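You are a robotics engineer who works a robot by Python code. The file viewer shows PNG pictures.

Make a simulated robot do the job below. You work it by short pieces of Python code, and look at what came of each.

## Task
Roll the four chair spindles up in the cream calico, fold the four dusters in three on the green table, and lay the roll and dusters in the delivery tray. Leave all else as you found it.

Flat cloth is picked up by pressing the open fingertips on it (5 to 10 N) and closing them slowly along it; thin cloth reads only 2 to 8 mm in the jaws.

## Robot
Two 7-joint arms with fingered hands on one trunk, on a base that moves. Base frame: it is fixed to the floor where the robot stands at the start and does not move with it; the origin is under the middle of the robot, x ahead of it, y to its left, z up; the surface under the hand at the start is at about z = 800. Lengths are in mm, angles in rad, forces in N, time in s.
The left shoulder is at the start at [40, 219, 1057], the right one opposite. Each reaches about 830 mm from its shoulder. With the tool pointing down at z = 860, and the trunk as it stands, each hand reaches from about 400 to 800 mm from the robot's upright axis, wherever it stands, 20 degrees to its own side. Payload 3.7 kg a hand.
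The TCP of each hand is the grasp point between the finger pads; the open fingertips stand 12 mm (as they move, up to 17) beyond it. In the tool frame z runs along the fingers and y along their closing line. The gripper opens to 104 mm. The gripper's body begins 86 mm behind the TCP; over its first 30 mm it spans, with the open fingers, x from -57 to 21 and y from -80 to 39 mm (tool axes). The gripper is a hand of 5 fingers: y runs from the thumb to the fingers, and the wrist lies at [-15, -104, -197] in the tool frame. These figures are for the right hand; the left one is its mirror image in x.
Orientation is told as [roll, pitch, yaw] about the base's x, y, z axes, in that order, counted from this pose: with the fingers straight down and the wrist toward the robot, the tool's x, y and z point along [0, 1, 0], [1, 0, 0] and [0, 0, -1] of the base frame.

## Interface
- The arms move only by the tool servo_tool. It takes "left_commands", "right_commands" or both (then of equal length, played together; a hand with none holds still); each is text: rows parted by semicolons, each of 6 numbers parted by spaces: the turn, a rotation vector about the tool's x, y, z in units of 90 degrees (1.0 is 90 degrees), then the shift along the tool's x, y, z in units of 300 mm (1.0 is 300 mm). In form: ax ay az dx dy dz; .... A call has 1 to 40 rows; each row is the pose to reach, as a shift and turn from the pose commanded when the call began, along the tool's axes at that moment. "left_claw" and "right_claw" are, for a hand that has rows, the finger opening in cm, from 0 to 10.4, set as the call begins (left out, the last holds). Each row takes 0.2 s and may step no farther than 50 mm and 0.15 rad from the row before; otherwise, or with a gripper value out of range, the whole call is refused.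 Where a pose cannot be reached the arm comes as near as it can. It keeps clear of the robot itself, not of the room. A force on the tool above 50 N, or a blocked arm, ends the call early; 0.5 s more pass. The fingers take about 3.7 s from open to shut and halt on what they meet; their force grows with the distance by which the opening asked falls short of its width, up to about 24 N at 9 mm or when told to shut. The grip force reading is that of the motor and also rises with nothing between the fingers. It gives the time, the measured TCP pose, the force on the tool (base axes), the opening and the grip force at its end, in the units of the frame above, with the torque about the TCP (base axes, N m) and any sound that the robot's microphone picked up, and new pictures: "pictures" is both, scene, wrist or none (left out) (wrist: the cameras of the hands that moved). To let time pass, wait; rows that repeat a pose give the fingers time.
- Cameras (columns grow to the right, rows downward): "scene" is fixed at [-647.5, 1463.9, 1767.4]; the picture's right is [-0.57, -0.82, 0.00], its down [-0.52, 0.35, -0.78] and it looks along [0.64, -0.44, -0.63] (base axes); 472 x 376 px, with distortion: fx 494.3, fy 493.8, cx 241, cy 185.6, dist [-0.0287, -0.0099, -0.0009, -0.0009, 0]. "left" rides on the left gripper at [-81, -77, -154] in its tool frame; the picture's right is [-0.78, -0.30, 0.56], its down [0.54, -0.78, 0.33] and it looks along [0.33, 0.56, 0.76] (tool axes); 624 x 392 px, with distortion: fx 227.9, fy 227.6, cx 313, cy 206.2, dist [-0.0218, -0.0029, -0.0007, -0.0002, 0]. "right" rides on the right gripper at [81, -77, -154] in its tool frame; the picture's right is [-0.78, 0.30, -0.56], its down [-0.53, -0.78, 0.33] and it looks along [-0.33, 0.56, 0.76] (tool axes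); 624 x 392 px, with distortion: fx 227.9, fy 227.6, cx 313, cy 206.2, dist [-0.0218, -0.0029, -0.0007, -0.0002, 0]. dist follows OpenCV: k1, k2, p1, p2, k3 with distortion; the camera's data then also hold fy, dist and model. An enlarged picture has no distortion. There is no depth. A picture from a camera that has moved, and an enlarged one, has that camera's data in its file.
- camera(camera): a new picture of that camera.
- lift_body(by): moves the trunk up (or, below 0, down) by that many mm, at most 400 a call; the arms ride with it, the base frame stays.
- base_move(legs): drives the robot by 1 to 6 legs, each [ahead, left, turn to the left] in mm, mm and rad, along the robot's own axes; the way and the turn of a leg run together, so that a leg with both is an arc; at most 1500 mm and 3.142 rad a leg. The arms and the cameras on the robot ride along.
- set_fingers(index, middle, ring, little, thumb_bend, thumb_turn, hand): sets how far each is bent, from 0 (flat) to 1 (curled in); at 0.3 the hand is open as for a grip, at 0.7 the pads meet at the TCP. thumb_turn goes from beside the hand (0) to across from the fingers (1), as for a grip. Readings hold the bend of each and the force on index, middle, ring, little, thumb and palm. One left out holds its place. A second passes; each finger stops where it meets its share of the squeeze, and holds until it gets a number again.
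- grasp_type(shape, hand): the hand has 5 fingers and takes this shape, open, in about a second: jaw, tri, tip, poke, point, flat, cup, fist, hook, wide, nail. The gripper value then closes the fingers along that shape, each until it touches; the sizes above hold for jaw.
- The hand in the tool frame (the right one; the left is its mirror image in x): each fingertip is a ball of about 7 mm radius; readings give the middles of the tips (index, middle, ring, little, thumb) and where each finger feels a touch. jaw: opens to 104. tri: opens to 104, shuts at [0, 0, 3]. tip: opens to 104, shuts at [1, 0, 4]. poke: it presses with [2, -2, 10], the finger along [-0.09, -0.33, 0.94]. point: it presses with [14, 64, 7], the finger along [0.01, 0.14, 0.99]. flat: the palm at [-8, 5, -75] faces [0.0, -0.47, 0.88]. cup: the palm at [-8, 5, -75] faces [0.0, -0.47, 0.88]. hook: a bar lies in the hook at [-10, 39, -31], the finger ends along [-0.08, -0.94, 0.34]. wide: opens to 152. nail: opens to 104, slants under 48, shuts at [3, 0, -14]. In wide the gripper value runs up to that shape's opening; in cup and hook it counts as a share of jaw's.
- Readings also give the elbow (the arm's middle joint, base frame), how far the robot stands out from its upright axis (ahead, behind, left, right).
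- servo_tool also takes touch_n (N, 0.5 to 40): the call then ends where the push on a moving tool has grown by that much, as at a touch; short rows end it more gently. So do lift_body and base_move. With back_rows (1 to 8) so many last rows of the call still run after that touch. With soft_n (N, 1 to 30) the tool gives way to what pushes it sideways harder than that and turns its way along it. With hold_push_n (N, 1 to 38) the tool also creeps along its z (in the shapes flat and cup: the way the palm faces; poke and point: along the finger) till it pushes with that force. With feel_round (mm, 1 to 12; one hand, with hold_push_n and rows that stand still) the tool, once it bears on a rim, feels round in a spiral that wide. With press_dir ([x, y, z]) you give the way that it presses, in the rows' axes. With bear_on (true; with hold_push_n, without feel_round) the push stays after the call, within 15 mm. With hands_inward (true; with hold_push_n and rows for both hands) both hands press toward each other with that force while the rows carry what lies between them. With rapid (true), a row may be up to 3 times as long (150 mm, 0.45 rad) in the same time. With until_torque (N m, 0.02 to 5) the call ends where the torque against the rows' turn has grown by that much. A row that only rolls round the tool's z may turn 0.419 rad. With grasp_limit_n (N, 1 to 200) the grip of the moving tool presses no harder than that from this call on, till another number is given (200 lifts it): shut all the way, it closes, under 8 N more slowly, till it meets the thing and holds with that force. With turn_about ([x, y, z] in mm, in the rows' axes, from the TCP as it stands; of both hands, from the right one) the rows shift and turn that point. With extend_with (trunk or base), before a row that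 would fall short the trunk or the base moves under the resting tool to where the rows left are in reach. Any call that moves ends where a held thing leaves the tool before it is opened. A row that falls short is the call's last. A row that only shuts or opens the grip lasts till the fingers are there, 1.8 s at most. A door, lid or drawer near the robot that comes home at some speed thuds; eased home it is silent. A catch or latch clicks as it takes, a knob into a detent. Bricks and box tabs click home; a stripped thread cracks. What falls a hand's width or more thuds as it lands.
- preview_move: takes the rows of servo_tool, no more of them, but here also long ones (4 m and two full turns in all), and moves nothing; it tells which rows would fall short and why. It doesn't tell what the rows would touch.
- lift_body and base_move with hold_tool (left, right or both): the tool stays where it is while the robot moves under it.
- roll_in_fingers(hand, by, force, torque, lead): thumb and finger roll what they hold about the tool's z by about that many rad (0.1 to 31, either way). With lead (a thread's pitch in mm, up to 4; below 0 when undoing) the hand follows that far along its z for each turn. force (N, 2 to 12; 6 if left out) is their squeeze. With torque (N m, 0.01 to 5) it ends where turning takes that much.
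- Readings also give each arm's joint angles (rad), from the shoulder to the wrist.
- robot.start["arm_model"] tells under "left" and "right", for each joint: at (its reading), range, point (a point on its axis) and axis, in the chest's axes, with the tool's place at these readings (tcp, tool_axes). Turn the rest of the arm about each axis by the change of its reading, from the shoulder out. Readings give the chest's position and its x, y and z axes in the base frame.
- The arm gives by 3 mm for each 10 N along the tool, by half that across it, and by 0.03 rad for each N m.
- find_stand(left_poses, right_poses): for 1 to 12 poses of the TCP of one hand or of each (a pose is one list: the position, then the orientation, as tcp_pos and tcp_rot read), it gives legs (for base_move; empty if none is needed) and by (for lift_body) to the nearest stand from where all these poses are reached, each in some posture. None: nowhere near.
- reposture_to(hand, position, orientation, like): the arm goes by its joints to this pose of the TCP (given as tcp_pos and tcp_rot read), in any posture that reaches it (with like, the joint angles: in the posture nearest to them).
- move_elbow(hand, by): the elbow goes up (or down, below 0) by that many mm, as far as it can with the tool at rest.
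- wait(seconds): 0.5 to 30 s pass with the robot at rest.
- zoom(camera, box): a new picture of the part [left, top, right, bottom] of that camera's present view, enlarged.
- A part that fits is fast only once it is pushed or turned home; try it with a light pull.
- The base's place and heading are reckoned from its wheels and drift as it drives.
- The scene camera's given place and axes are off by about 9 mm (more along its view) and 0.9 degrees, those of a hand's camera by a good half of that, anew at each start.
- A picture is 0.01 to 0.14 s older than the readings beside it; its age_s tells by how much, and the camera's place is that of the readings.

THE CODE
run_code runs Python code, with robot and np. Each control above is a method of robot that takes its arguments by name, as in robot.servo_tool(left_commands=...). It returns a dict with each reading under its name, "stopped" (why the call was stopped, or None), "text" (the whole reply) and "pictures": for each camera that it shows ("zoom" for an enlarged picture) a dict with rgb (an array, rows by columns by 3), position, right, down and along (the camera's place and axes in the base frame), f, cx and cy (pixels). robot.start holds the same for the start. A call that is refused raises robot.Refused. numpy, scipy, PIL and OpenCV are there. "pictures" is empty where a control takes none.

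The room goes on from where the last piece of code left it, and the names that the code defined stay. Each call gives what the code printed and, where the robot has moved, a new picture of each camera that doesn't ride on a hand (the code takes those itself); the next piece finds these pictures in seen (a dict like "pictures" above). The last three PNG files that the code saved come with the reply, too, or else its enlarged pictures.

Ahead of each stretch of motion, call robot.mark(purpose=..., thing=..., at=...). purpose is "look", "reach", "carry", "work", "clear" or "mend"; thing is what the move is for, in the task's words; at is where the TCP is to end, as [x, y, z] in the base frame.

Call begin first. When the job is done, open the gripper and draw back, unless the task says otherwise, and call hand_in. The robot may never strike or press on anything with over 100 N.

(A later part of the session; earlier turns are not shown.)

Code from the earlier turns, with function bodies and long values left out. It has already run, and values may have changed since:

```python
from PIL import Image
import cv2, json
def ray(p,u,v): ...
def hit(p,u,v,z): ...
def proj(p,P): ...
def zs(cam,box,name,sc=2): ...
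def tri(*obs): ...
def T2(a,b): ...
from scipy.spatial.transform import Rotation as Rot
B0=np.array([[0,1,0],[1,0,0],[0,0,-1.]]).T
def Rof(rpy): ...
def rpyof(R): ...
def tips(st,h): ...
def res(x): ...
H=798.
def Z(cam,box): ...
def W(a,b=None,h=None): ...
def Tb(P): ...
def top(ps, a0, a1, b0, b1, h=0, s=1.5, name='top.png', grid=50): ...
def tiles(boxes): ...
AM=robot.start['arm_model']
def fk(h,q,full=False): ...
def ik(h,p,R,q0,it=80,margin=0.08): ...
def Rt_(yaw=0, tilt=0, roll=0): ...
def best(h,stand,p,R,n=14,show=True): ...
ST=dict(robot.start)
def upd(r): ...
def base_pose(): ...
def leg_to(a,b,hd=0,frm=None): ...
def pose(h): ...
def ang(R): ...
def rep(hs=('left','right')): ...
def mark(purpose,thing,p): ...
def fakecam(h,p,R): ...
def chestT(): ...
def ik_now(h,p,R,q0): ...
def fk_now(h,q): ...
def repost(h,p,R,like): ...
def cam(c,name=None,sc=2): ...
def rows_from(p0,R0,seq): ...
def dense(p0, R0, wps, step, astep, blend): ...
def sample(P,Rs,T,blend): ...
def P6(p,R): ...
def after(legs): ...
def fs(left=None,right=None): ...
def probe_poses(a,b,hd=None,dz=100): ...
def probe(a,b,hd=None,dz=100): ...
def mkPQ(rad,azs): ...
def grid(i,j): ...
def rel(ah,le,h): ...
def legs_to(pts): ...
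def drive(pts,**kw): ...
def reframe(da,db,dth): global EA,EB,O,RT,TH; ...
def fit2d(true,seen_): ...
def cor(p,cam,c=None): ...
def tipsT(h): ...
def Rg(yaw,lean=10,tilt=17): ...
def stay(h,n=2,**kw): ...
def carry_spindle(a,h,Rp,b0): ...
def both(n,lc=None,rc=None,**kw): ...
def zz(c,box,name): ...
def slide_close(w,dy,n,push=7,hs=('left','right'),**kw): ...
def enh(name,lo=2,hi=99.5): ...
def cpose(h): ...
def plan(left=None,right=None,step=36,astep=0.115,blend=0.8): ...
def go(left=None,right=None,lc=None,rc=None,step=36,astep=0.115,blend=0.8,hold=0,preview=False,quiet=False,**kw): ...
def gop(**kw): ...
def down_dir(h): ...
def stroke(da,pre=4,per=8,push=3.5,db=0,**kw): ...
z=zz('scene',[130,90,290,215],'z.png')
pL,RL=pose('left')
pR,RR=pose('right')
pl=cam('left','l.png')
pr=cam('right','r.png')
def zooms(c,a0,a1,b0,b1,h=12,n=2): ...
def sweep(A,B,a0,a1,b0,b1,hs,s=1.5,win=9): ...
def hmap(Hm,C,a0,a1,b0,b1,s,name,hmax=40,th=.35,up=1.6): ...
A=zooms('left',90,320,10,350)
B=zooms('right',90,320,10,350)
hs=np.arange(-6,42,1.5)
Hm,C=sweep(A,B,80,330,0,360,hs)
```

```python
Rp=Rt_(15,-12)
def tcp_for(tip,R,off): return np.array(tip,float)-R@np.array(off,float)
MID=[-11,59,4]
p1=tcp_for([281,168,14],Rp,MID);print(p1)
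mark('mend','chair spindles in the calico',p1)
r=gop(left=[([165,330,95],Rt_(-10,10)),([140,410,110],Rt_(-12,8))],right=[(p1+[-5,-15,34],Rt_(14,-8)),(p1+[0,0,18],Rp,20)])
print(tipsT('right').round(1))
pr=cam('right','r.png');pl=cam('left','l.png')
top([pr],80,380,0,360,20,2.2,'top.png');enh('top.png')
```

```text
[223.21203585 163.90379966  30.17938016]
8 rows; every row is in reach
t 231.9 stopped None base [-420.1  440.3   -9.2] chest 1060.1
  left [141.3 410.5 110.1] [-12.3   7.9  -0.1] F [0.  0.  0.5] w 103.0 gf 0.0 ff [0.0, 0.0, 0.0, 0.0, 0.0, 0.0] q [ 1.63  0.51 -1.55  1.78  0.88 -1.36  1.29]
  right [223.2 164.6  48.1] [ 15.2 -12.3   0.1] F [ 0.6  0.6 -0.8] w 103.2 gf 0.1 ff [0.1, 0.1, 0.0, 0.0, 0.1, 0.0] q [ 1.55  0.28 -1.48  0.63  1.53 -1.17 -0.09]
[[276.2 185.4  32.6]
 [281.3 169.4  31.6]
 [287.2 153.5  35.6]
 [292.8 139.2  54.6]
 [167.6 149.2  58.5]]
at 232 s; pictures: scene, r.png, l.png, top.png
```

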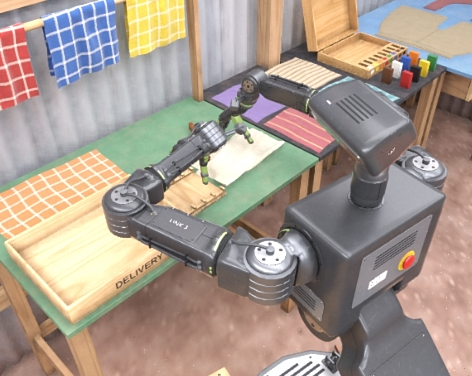

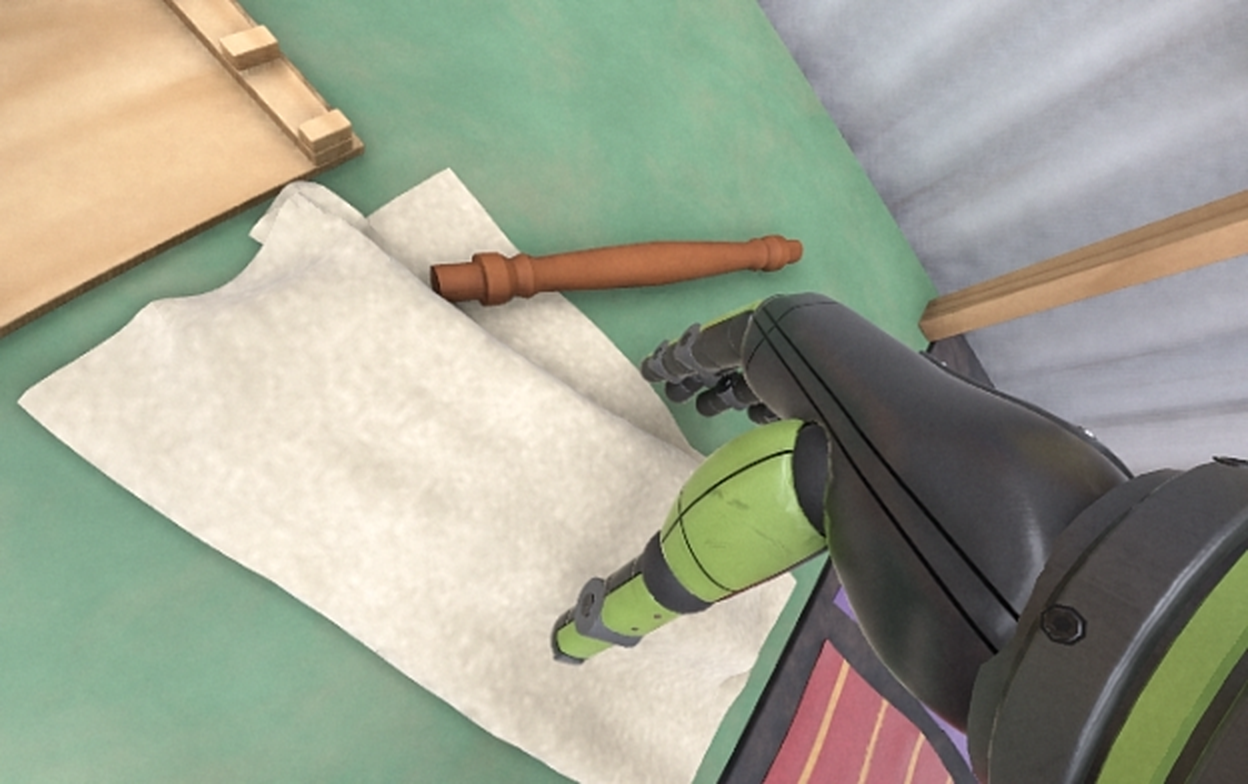

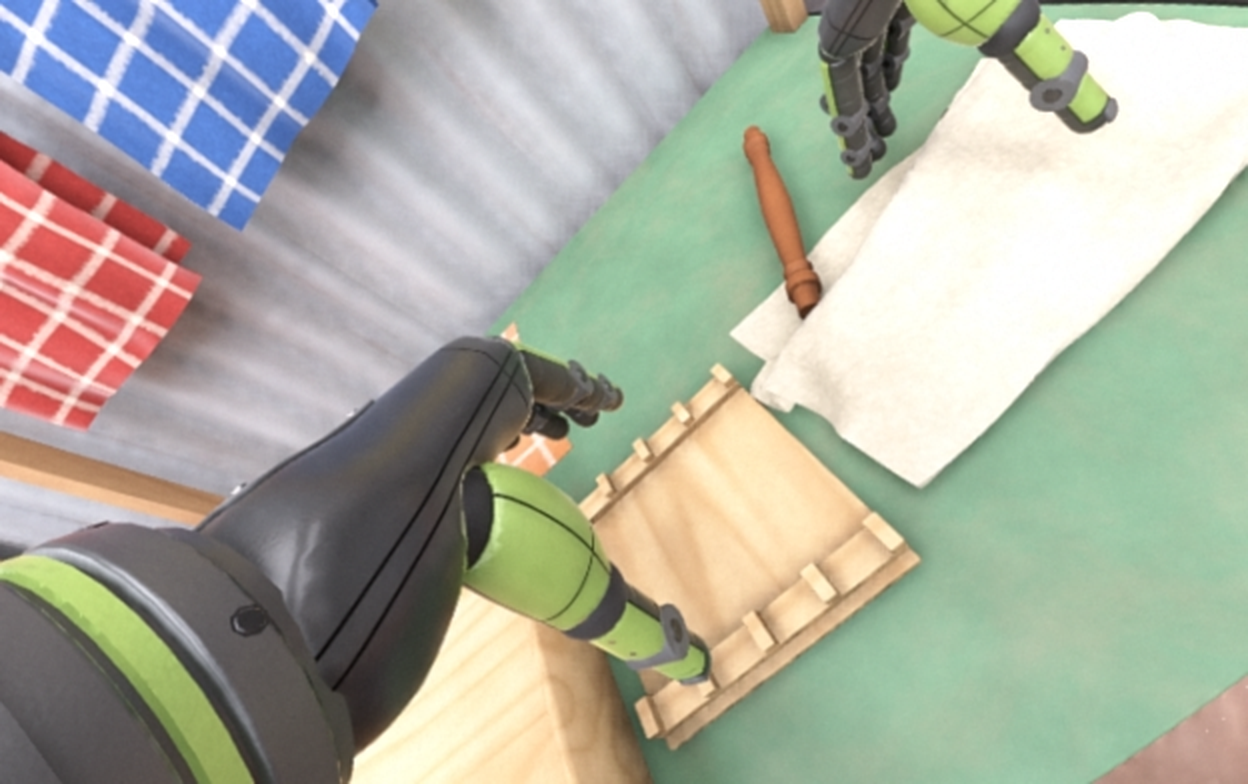

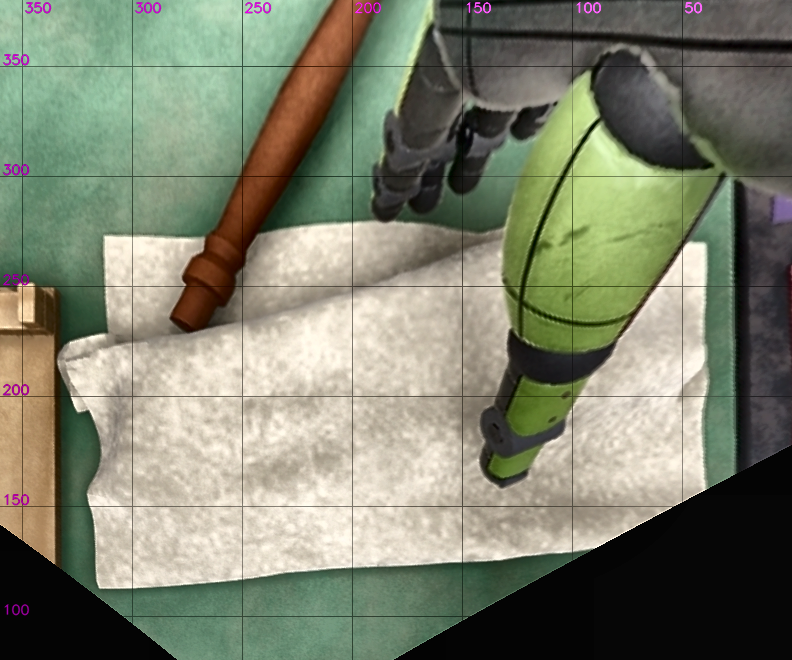

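```python
z1=zz('right',[100,70,260,170],'z1.png');enh('z1.png')
z2=zz('left',[350,130,470,230],'z2.png');enh('z2.png')
z3=zz('right',[220,130,380,250],'z3.png');enh('z3.png')
```

```text
at 232 s; pictures: z1.png, z2.png, z3.png
```

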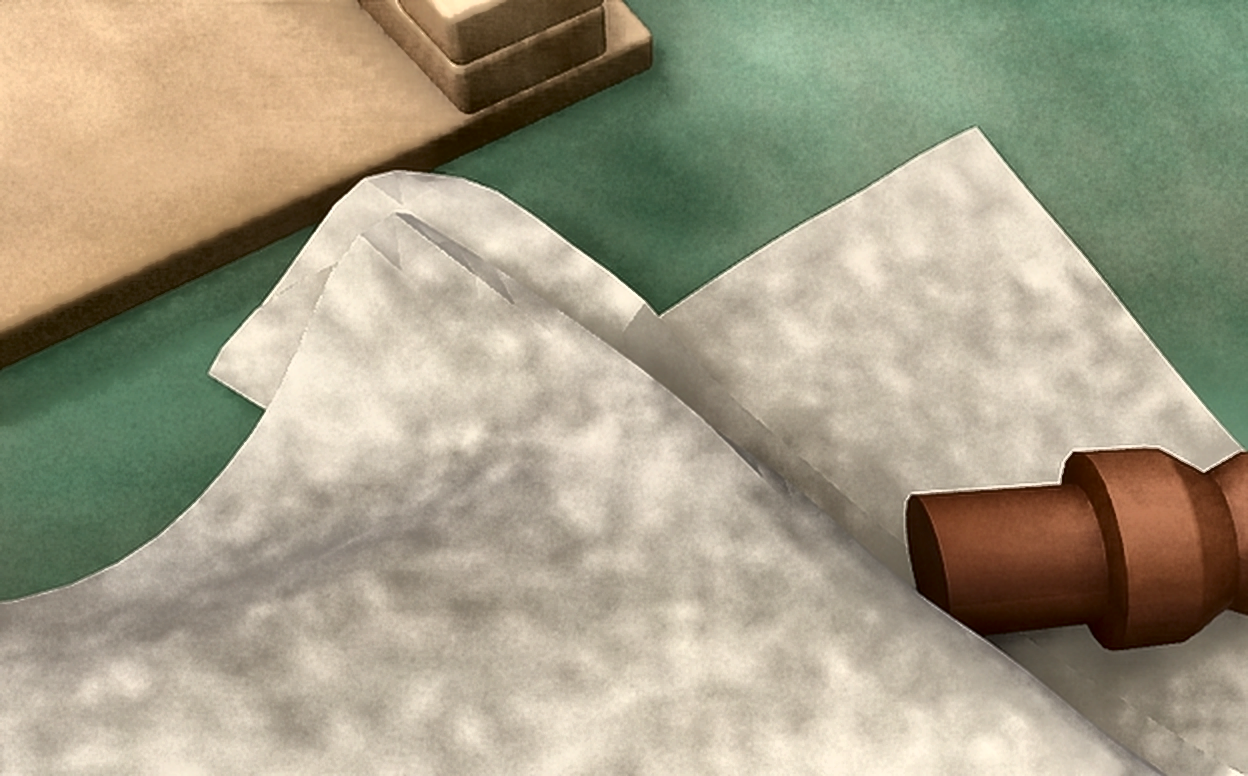

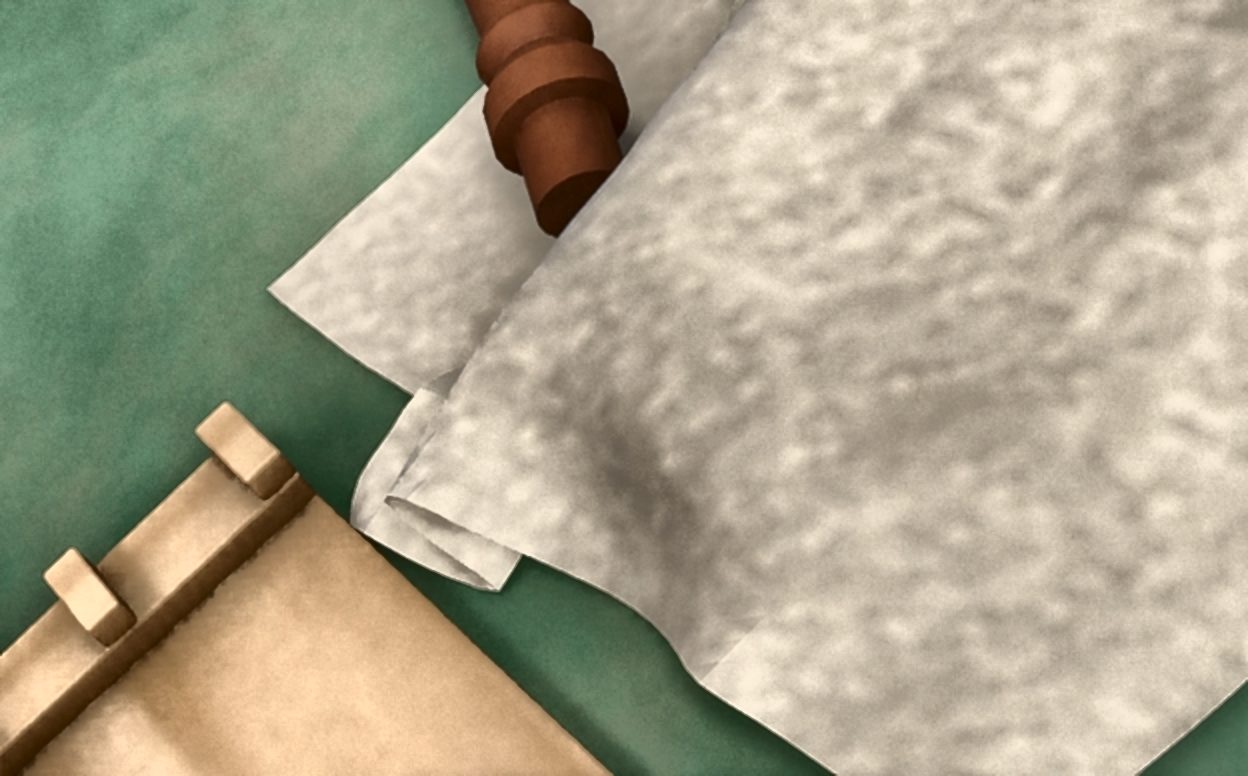

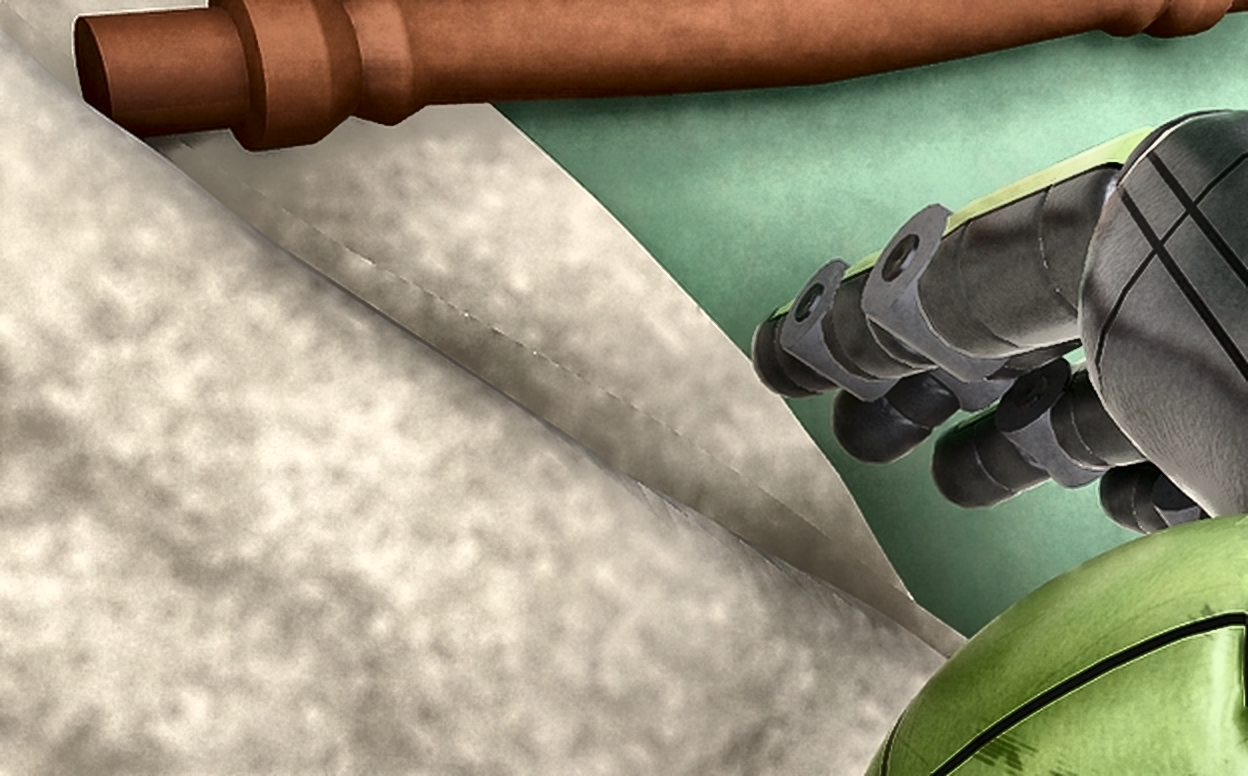

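```python
Ra=Rt_(14,-12);Rb=Rt_(4,-12)
pa=tcp_for([276,168,15.5],Ra,MID);pb=tcp_for([250,167,15.5],Rt_(12,-12),MID);pc=tcp_for([190,165,15],Rb,MID)
mark('mend','chair spindles in the calico',pc)
r=gop(right=[(pa,Ra,14),(pb,Rt_(12,-12),9),(pc,Rb,9)],blend=0.5)
print(tipsT('right').round(1))
pr=cam('right','r.png');pl=cam('left','l.png')
top([pr],30,330,0,360,12,2.2,'top.png');enh('top.png')
```

```text
12 rows; every row is in reach
t 234.9 stopped None base [-420.1  440.3   -9.2] chest 1059.8
  right [132.2 171.3  30.3] [  4.2 -11.8  -0.4] F [ 1.1  0.5 -0.5] w 103.9 gf 0.2 ff [0.1, 0.0, 0.0, 0.0, 0.1, 0.1] q [ 1.54  0.64 -1.57  1.4   1.31 -1.17  0.57]
[[188.3 181.6  15.2]
 [190.2 164.9  14.4]
 [193.  148.1  18.6]
 [195.6 133.2  37.7]
 [ 74.5 166.8  40.1]]
at 235 s; pictures: scene, r.png, l.png, top.png
```

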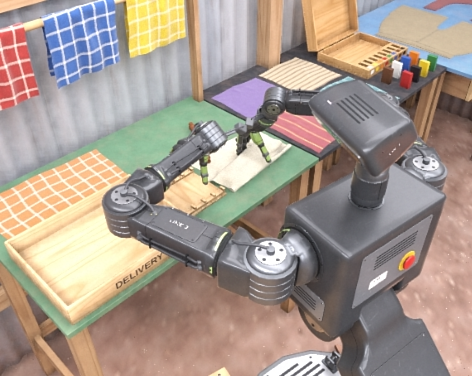

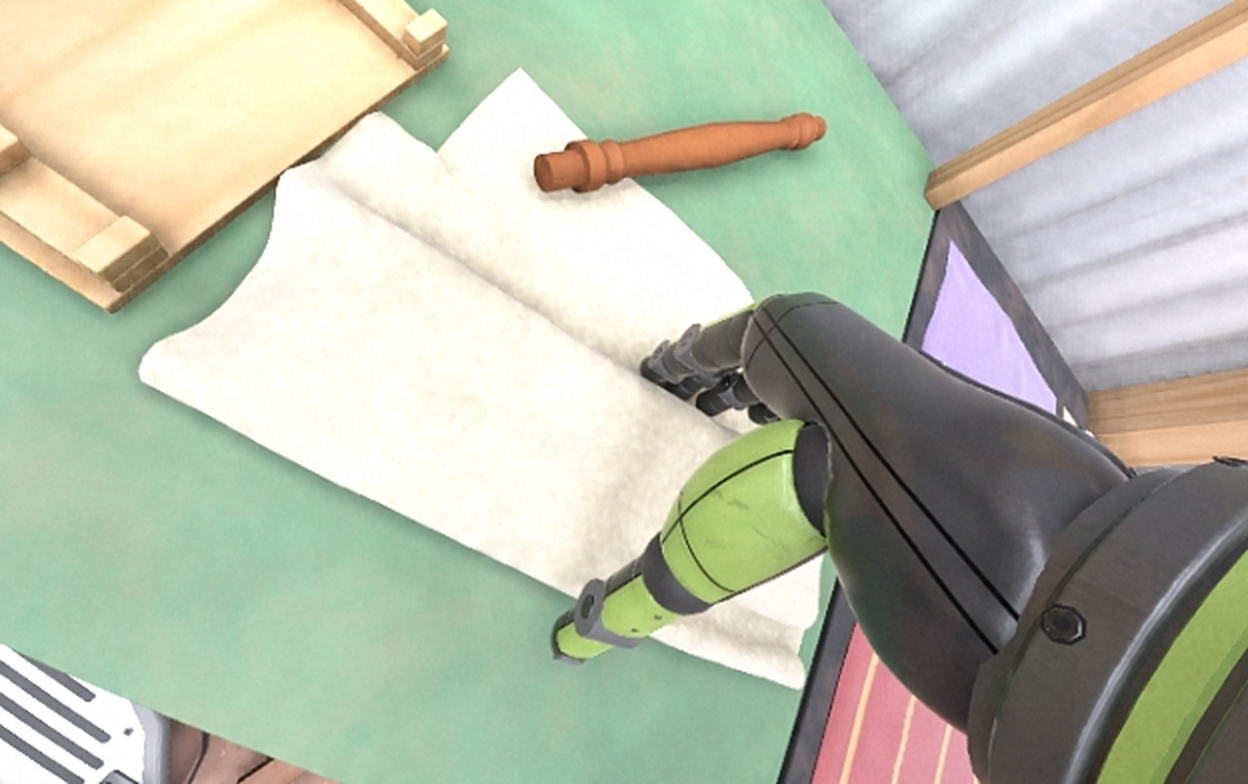

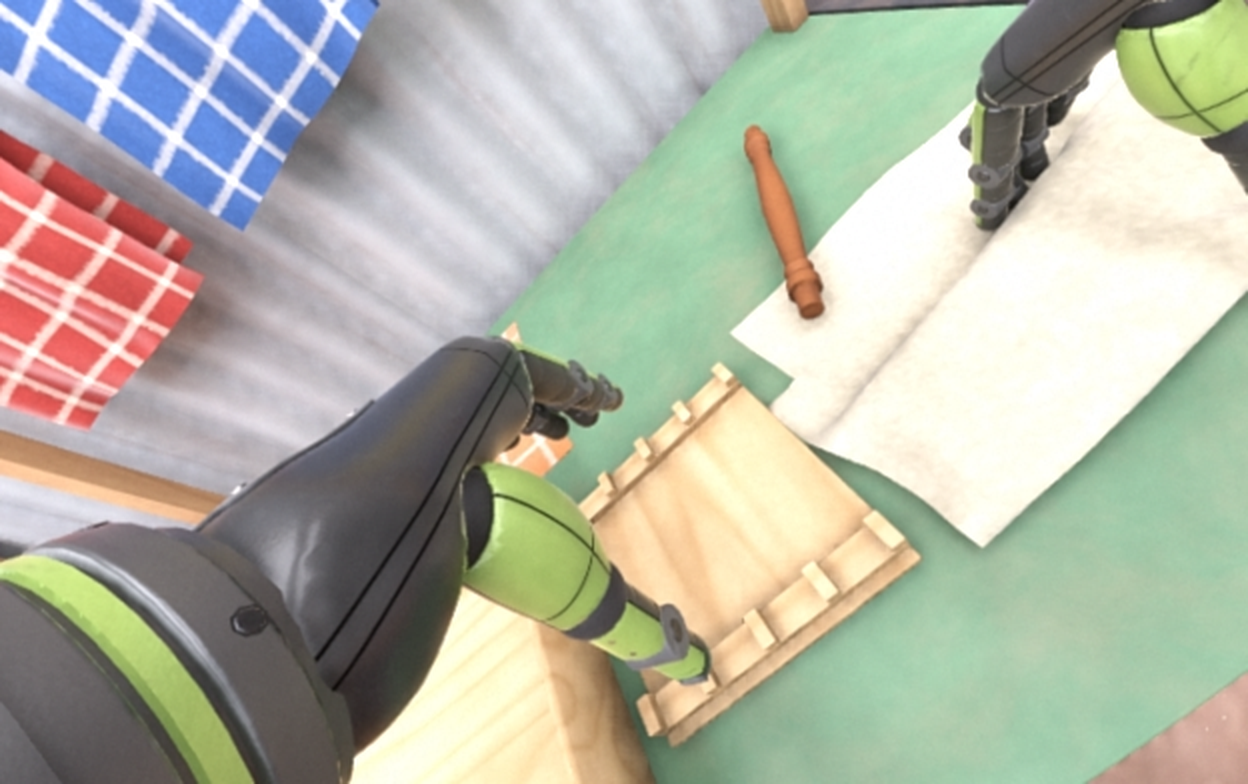

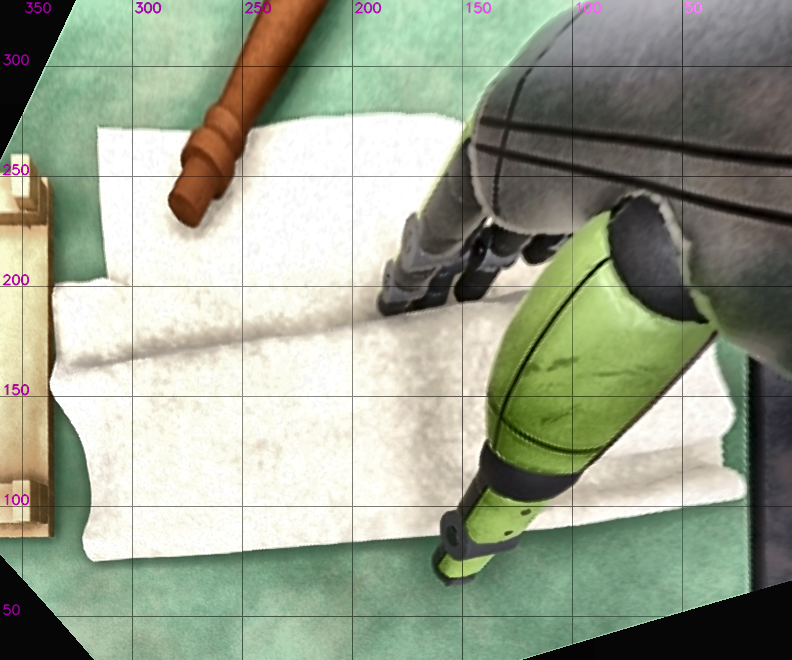

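```python
Rc_=Rt_(0,-12)
pd=tcp_for([193,146,15],Rt_(1,-12),MID);pe=tcp_for([134,143,15],Rc_,MID)
mark('mend','chair spindles in the calico',pe)
r=gop(right=[(pd,Rt_(1,-12),12),(pe,Rc_,8)],blend=0.5)
print(tipsT('right').round(1))
pr=cam('right','r.png');pl=cam('left','l.png')
top([pl,pr],0,330,0,360,12,2.2,'top.png');enh('top.png')
```

```text
10 rows; every row is in reach
t 237.4 stopped None base [-420.1  440.3   -9.2] chest 1059.7
  right [ 77.1 154.2  31.4] [ -0.4 -11.8   0.3] F [ 1.2  0.6 -0.4] w 100.3 gf 0.1 ff [0.0, 0.1, 0.0, 0.1, 0.0, 0.0] q [ 1.55  0.81 -1.59  1.66  1.26 -1.2   0.76]
[[133.4 159.5  17.8]
 [134.4 143.2  15.3]
 [135.8 126.3  19.3]
 [137.2 111.   38.2]
 [ 19.2 154.2  41.2]]
at 239 s; pictures: scene, r.png, l.png, top.png
```

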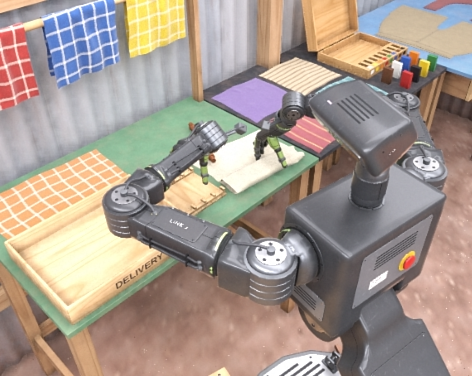

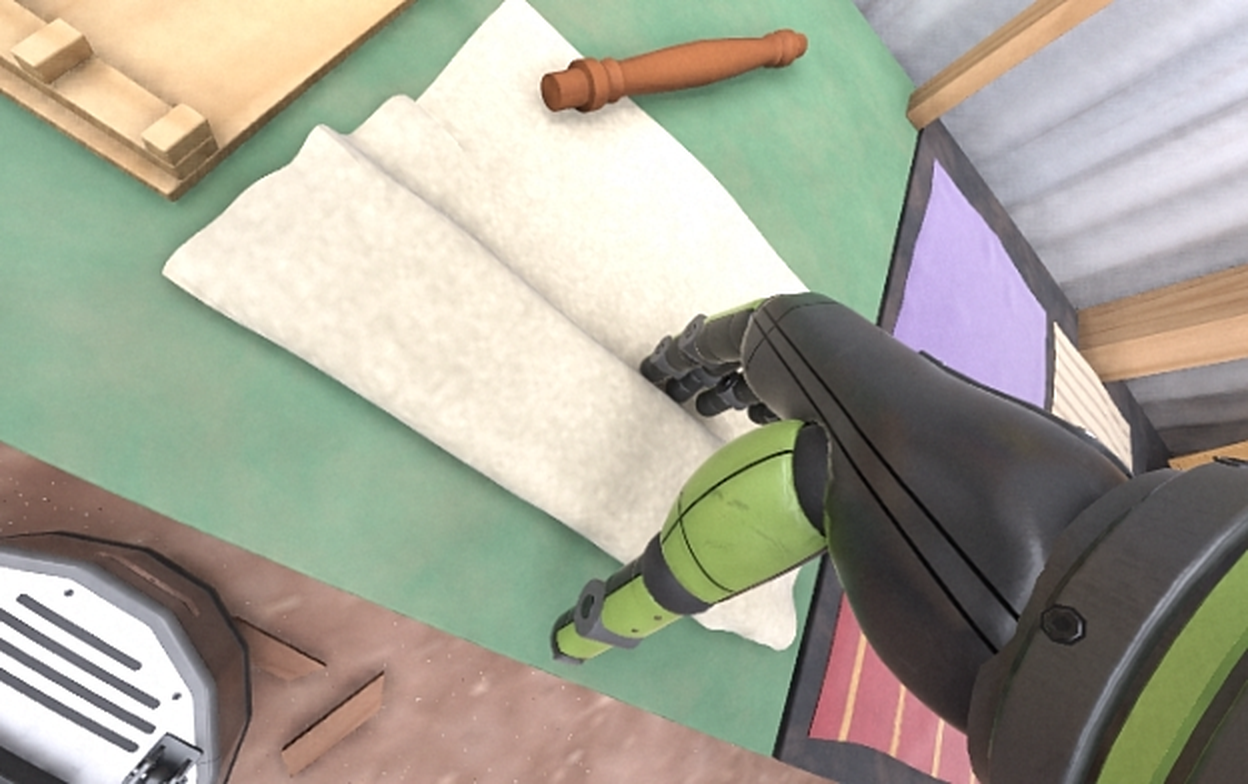

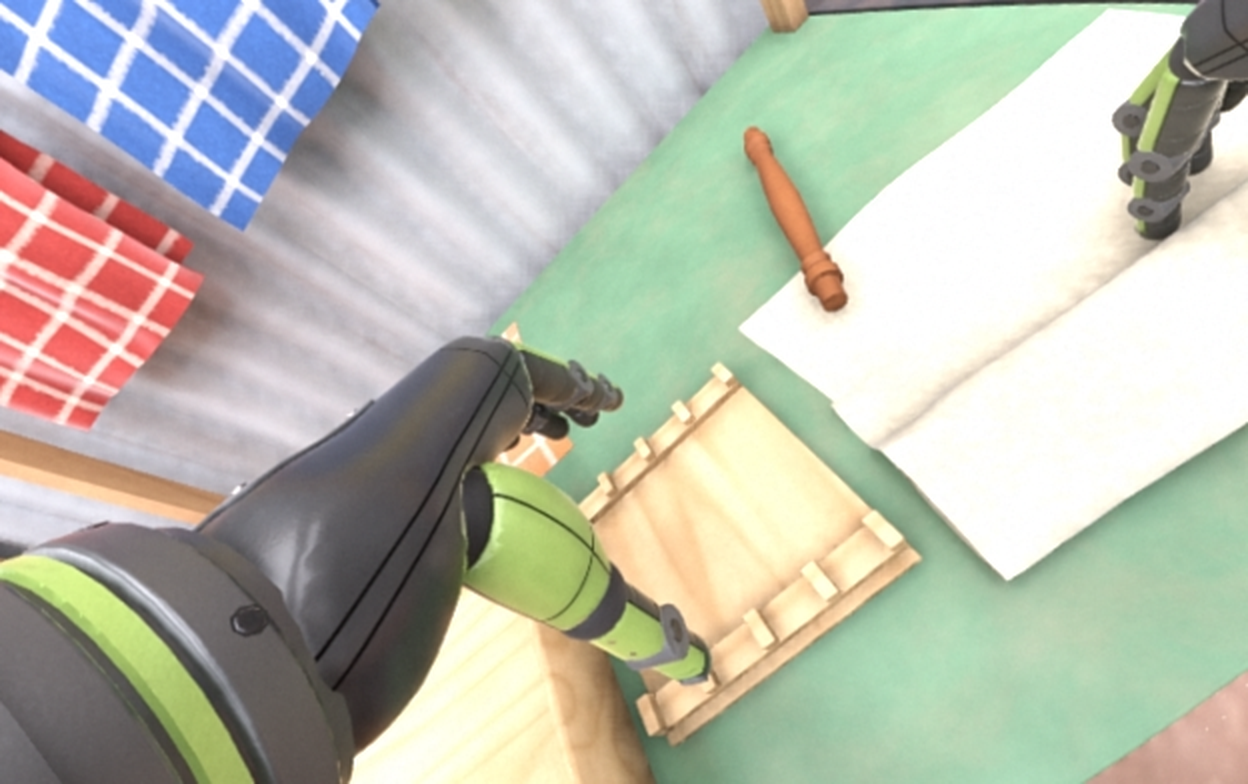

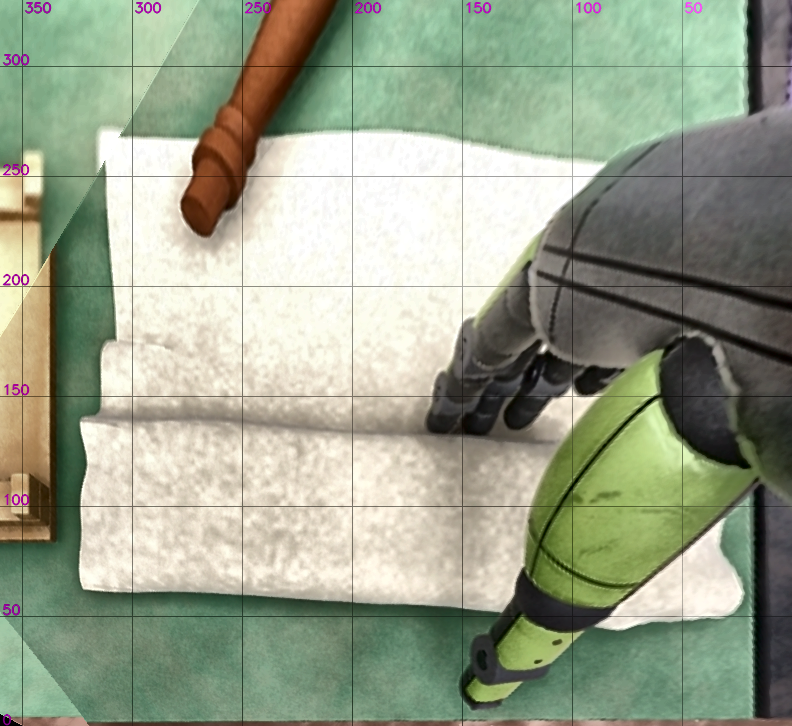

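```python
def brown_axis(p,box=(200,480,120,320),h=13,s=2):
    im=top([p],*box,h,s,None,0).astype(int);m=(im[...,0]>im[...,1]+35)&(im[...,1]>im[...,2]-5)&(im[...,0]>60)
    m=cv2.morphologyEx(m.astype(np.uint8),cv2.MORPH_OPEN,np.ones((3,3)));n,lab,st,_=cv2.connectedComponentsWithStats(m);k=1+st[1:,4].argmax()
    y,x=np.nonzero(lab==k);P=np.c_[box[1]-(y+.5)/s,box[3]-(x+.5)/s];c=P.mean(0);u=np.linalg.svd(P-c,full_matrices=False)[2][0];u*=np.sign(u[0]);t=(P-c)@u
    return c.round(1),np.degrees(np.arctan2(u[1],u[0])).round(1),(c+u*t.min()).round(1),(c+u*t.max()).round(1)
print(brown_axis(pl));print(brown_axis(pr))
def Rl(yaw,tilt=0,lean=0):
    # lean>0: fingers swing toward the hand's right (about the closing line)
    return Rot.from_euler('ZYX',np.radians([yaw,-tilt,-lean])).as_matrix()@B0
print(Rl(0,0,10)[:,2])
for hd in(10,15,20):
    best('right',(-420,440,hd,1060),[325,220,15],Rl(64,0,10))
```

```text
(array([334.6, 216.6]), np.float64(-24.0), array([220.5, 267.4]), array([453.2, 163.7]))
(array([337.6, 218.2]), np.float64(-26.0), array([225.5, 272.8]), array([454.8, 161.2]))
[ 0.         -0.17364818 -0.98480775]
right [325, 220, 15] [(np.float64(0.1), [1.4, 0.3, 0.3, 0.1, 0.3, -1.3, -1.5], [340.0, -324.0, -26.0]), (np.float64(0.1), [1.4, 0.4, -0.4, 0.1, 1.1, -1.2, -1.4], [340.0, -324.0, -26.0])]
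right [325, 220, 15] [(np.float64(0.54), [1.3, 0.7, -0.9, 0.6, -1.6, 1.2, 2.0], [294.0, -404.0, -58.0]), (np.float64(0.54), [1.3, 0.7, -1.1, 0.6, -1.4, 1.1, 2.0], [293.0, -408.0, -50.0])]
right [325, 220, 15] [(np.float64(0.73), [1.1, 0.8, -0.6, 0.8, 1.4, -1.3, -1.1], [257.0, -438.0, -85.0]), (np.float64(0.73), [1.1, 0.8, -0.7, 0.8, 1.4, -1.2, -1.1], [256.0, -440.0, -82.0])]
at 239 s; pictures: none, as the robot has not moved
```

```python
pR,RR=pose('right')
mark('mend','loose chair spindle',[328,221,50])
r=gop(right=[(pR+[6,0,16],RR,16),([120,70,75],Rt_(10,-6)),([140,20,90],Rt_(22,-2))],rc=60)
drive([(-420,440,19)])
rep()
Rs=Rl(65,0,8)
r=gop(right=[([300,230,80],Rl(61,0,7)),([324,222,52],Rs,22)],rc=56)
pr=cam('right','r.png');print(brown_axis(pr),tipsT('right').round(1))
top([pr],100,480,60,400,13,2.2,'top.png')
```

```text
8 rows; every row is in reach
t 240.6 stopped None base [-420.2  440.3   -9.2] chest 1059.8
  right [141.2  20.6  89.8] [22.4 -2.4  0.2] F [-0.   0.4 -0.3] w 59.9 gf 0.0 ff [0.0, 0.1, 0.0, 0.0, 0.1, 0.1] q [ 1.54  0.85 -1.41  1.12  1.68 -1.11 -0.32]
drive 2.1 s stopped in leg 1: the robot was blocked (the scanner: something stands in the base's way); the commanded pose is now the measured one [-420.5  440.3   -8.7]
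t 242.7 stopped stopped in leg 1: the robot was blocked (the scanner: something stands in the base's way); the commanded pose is now the measured one base [-420.5  440.3   -8.7] chest 1060.1
  left [139.6 416.9 110.6] [-11.8   7.9  -0.1] F [-0.  -0.2  0.4] w 103.0 gf 0.1 ff [0.0, 0.0, 0.1, 0.1, 0.1, 0.0] q [ 1.63  0.51 -1.55  1.78  0.88 -1.36  1.29]
  right [143.6  26.6  90.9] [22.9 -2.3  0.1] F [ 0.1  0.4 -0.1] w 59.9 gf 0.1 ff [0.0, 0.1, 0.0, 0.1, 0.0, 0.0] q [ 1.54  0.85 -1.41  1.12  1.68 -1.11 -0.32]
11 rows; right hand would fall short: row 6, 7, 8, 9, 10, 11 (row 6: the arm is stretched; short by 5.0 mm and 0.017 rad; no clear posture reaches the last pose from here; it does with the base 200.0 mm ahead and 0.0 to the left; with extend_with the robot looks for a place from which the rows are in reach)
(array([333.2, 217.5]), np.float64(-22.4), array([222.4, 263.3]), array([449.6, 169.4])) [[175.5  46.1  85.8]
 [180.9  31.2  86.1]
 [189.1  15.4  89.6]
 [197.8   3.1 101.4]
 [108.7  11.9  89.8]]
at 243 s; pictures: scene, r.png, top.png
```

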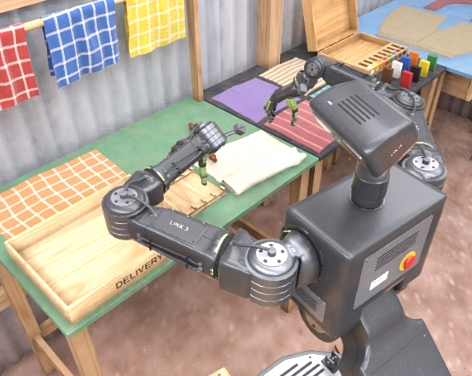

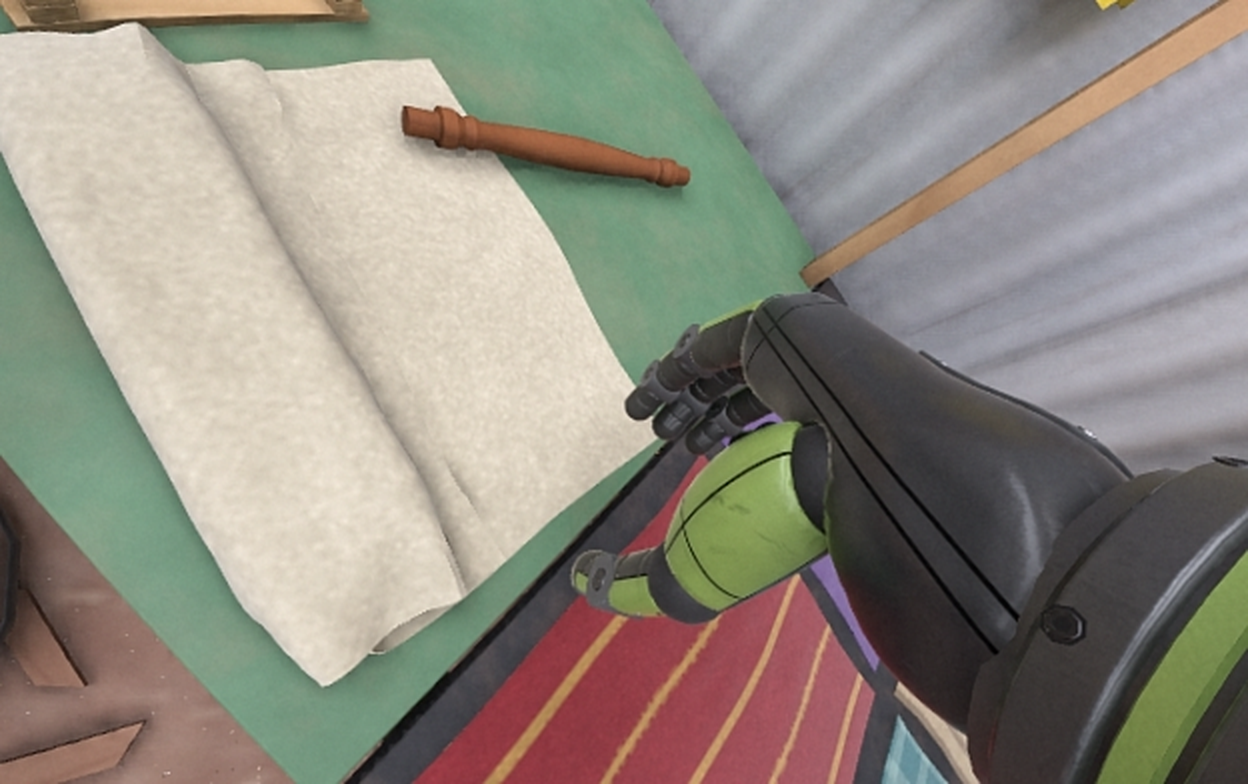

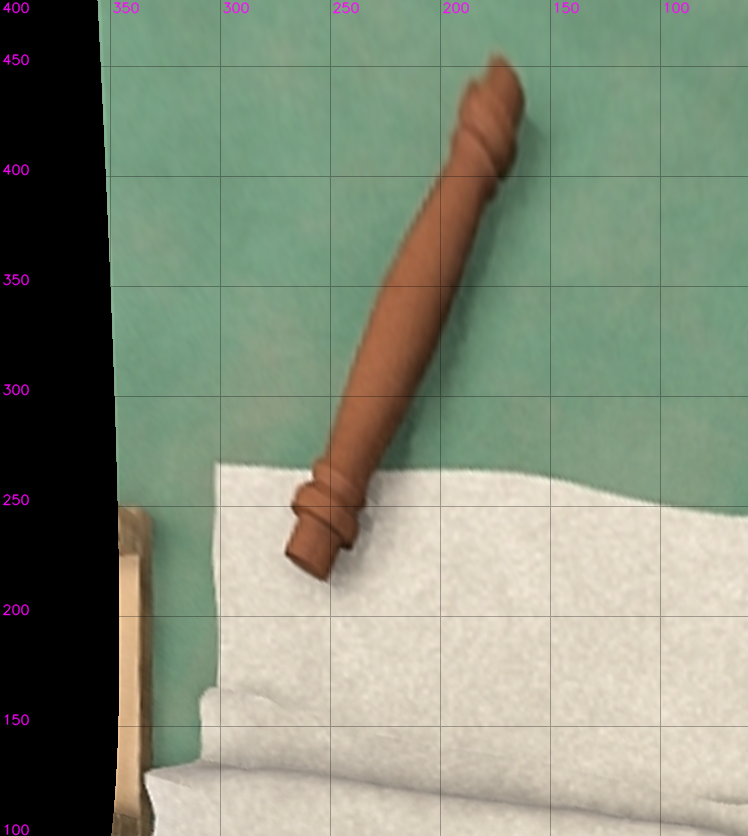

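```python
print([l for l in ST['text'].split('\n') if 'stands out' in l or 'stops so far' in l])
z=zz('scene',[200,250,472,376],'z.png')
pl=cam('left','l.png');pr=cam('right',None)
top([z,pl,pr],-900,100,-100,900,-798,0.9,'top.png',100)
```

```text
['stands out: [700.0, 400.0, 420.0, 510.0]', 'stops so far: 4']
at 243 s; pictures: z.png, l.png, top.png
```

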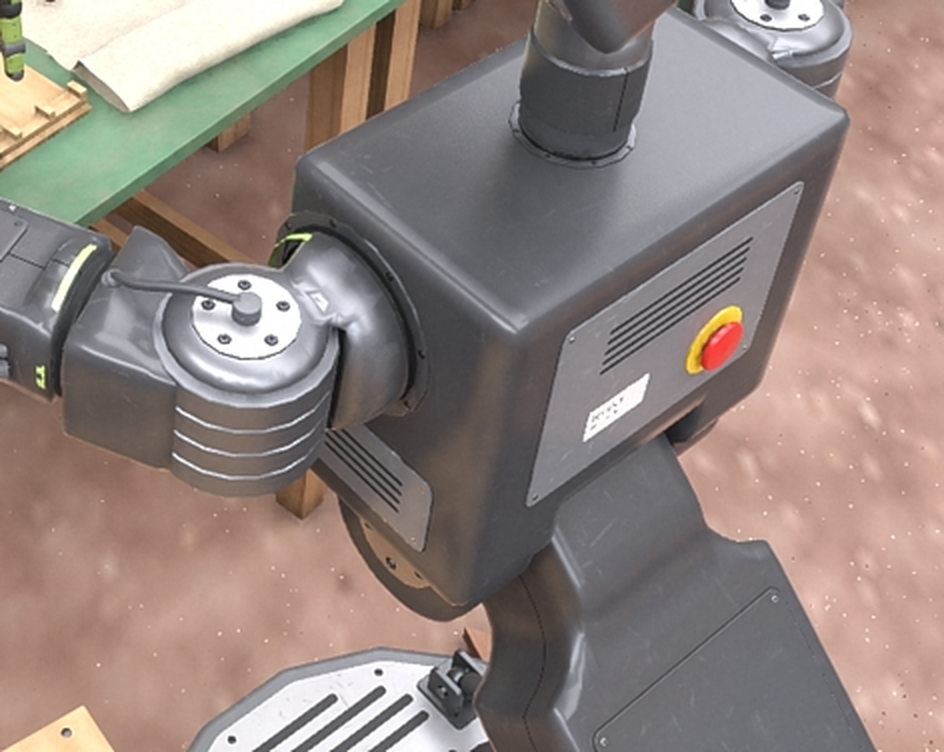

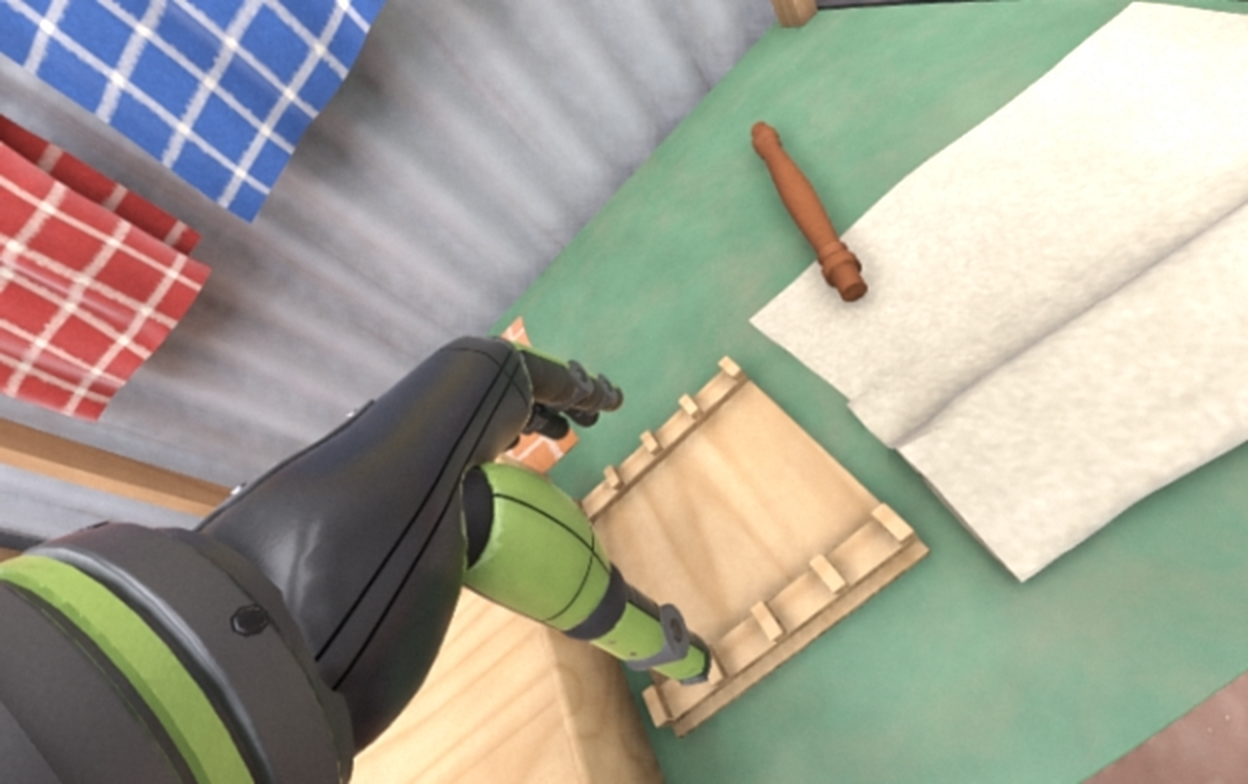

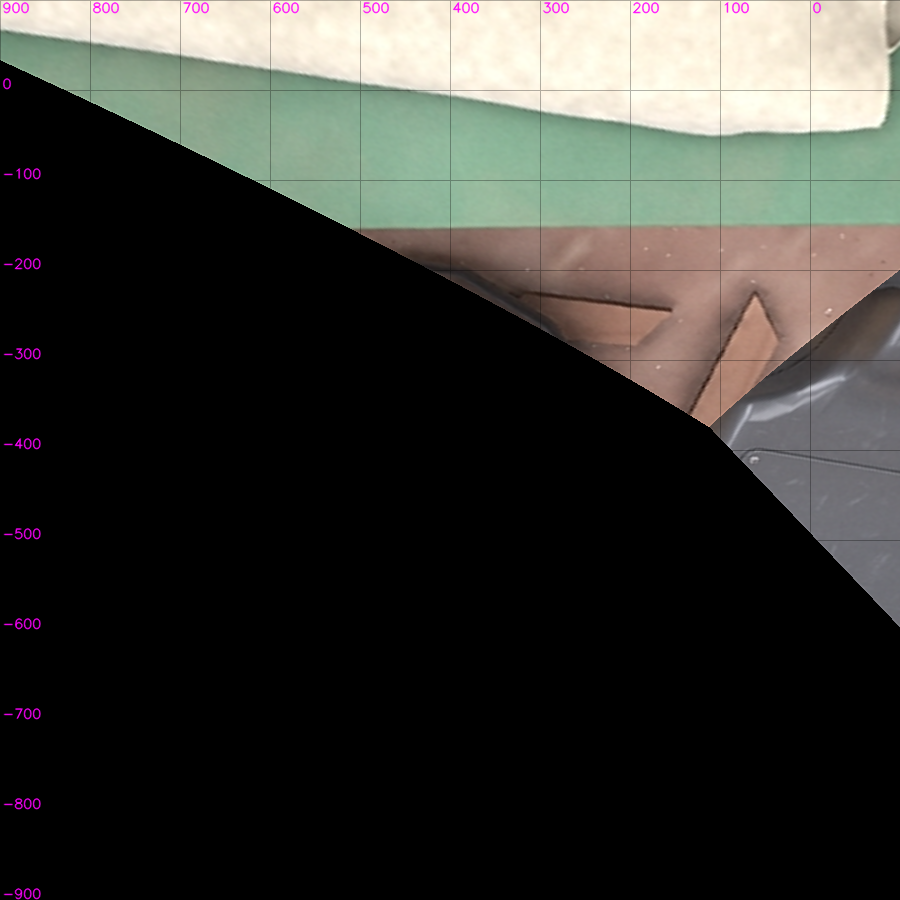

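```python
old=fakecam('left',np.array([141.3,410.5,110.1]),Rt_(-12.3,7.9,-0.1))
for (u0,v0),(u1,v1) in (((920,560),(929,550)),((671,746),(682,736)),((740,328),(751,321))):
    print(Tb(hit(old,u0/2,v0/2,H+3)).round(1),Tb(hit(pl,u1/2,v1/2,H+3)).round(1))
print(brown_axis(pl),brown_axis(pr))
q0=np.array(ST['right_joint angles'])
for s in(70,85,100):
  for yaw in (58,66):
    for lean in(20,25,30,35):
        p=np.array([224+s*.915,266-s*.40,15]);q,e1,e2,P=ik_now('right',p,Rl(yaw,0,lean),q0)
        print(s,yaw,lean,round(e1,1),q.round(2))
print(np.round(AM['right']['range'],2))
```

```text
[ 84.3 339.4   3. ] [ 88.6 341.6   3. ]
[ 83.6 497.3   3. ] [ 88.2 497.7   3. ]
[272.9 310.4   3. ] [275.5 310.    3. ]
(array([333.1, 213.9]), np.float64(-22.4), array([218.2, 261.3]), array([451.7, 165. ])) (array([332.4, 217.3]), np.float64(-22.3), array([221.4, 262.9]), array([449.9, 168.9]))
70 58 20 0.0 [ 1.44  0.06 -1.34  0.31  1.72 -0.9  -1.19]
70 58 25 0.0 [ 1.42  0.18 -1.41  0.6   1.61 -0.79 -1.01]
70 58 30 0.0 [ 1.41  0.24 -1.46  0.75  1.5  -0.7  -0.88]
70 58 35 0.0 [ 1.41  0.29 -1.52  0.87  1.36 -0.62 -0.74]
70 66 20 5.4 [ 1.45 -0.   -1.26  0.14  1.8  -0.99 -1.47]
70 66 25 0.0 [ 1.42  0.13 -1.32  0.44  1.74 -0.88 -1.33]
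70 66 30 0.0 [ 1.39  0.23 -1.38  0.66  1.65 -0.77 -1.2 ]
70 66 35 0.0 [ 1.38  0.29 -1.43  0.81  1.55 -0.67 -1.1 ]
85 58 20 8.2 [ 1.45 -0.01 -1.26  0.15  1.72 -0.91 -1.31]
85 58 25 0.0 [ 1.43  0.05 -1.34  0.31  1.69 -0.83 -1.22]
85 58 30 0.0 [ 1.41  0.17 -1.42  0.58  1.57 -0.72 -1.03]
85 58 35 0.0 [ 1.41  0.23 -1.48  0.73  1.44 -0.63 -0.89]
85 66 20 15.3 [ 1.45 -0.   -1.2   0.13  1.76 -0.97 -1.49]
85 66 25 5.0 [ 1.44 -0.   -1.24  0.15  1.78 -0.91 -1.52]
85 66 30 0.0 [ 1.4   0.13 -1.32  0.44  1.72 -0.8  -1.37]
85 66 35 0.0 [ 1.38  0.22 -1.38  0.65  1.62 -0.69 -1.24]
100 58 20 20.3 [ 1.45  0.08 -1.44  0.32  1.83 -0.84 -1.21]
100 58 25 8.5 [ 1.44 -0.02 -1.25  0.15  1.69 -0.83 -1.35]
100 58 30 0.0 [ 1.42  0.03 -1.33  0.27  1.67 -0.75 -1.28]
100 58 35 0.0 [ 1.4   0.16 -1.43  0.56  1.53 -0.64 -1.06]
100 66 20 25.6 [ 1.47  0.04 -1.53  0.2   2.07 -0.92 -1.47]
100 66 25 15.2 [ 1.44 -0.   -1.19  0.13  1.74 -0.9  -1.54]
100 66 30 5.1 [ 1.43  0.   -1.23  0.16  1.76 -0.83 -1.57]
100 66 35 0.0 [ 1.39  0.12 -1.31  0.42  1.7  -0.72 -1.43]
[[-1.15  2.97]
 [-0.4   2.57]
 [-2.57  2.57]
 [ 0.03  2.51]
 [-2.86  2.86]
 [-2.01  2.01]
 [-3.    3.  ]]
at 243 s; pictures: none, as the robot has not moved
```

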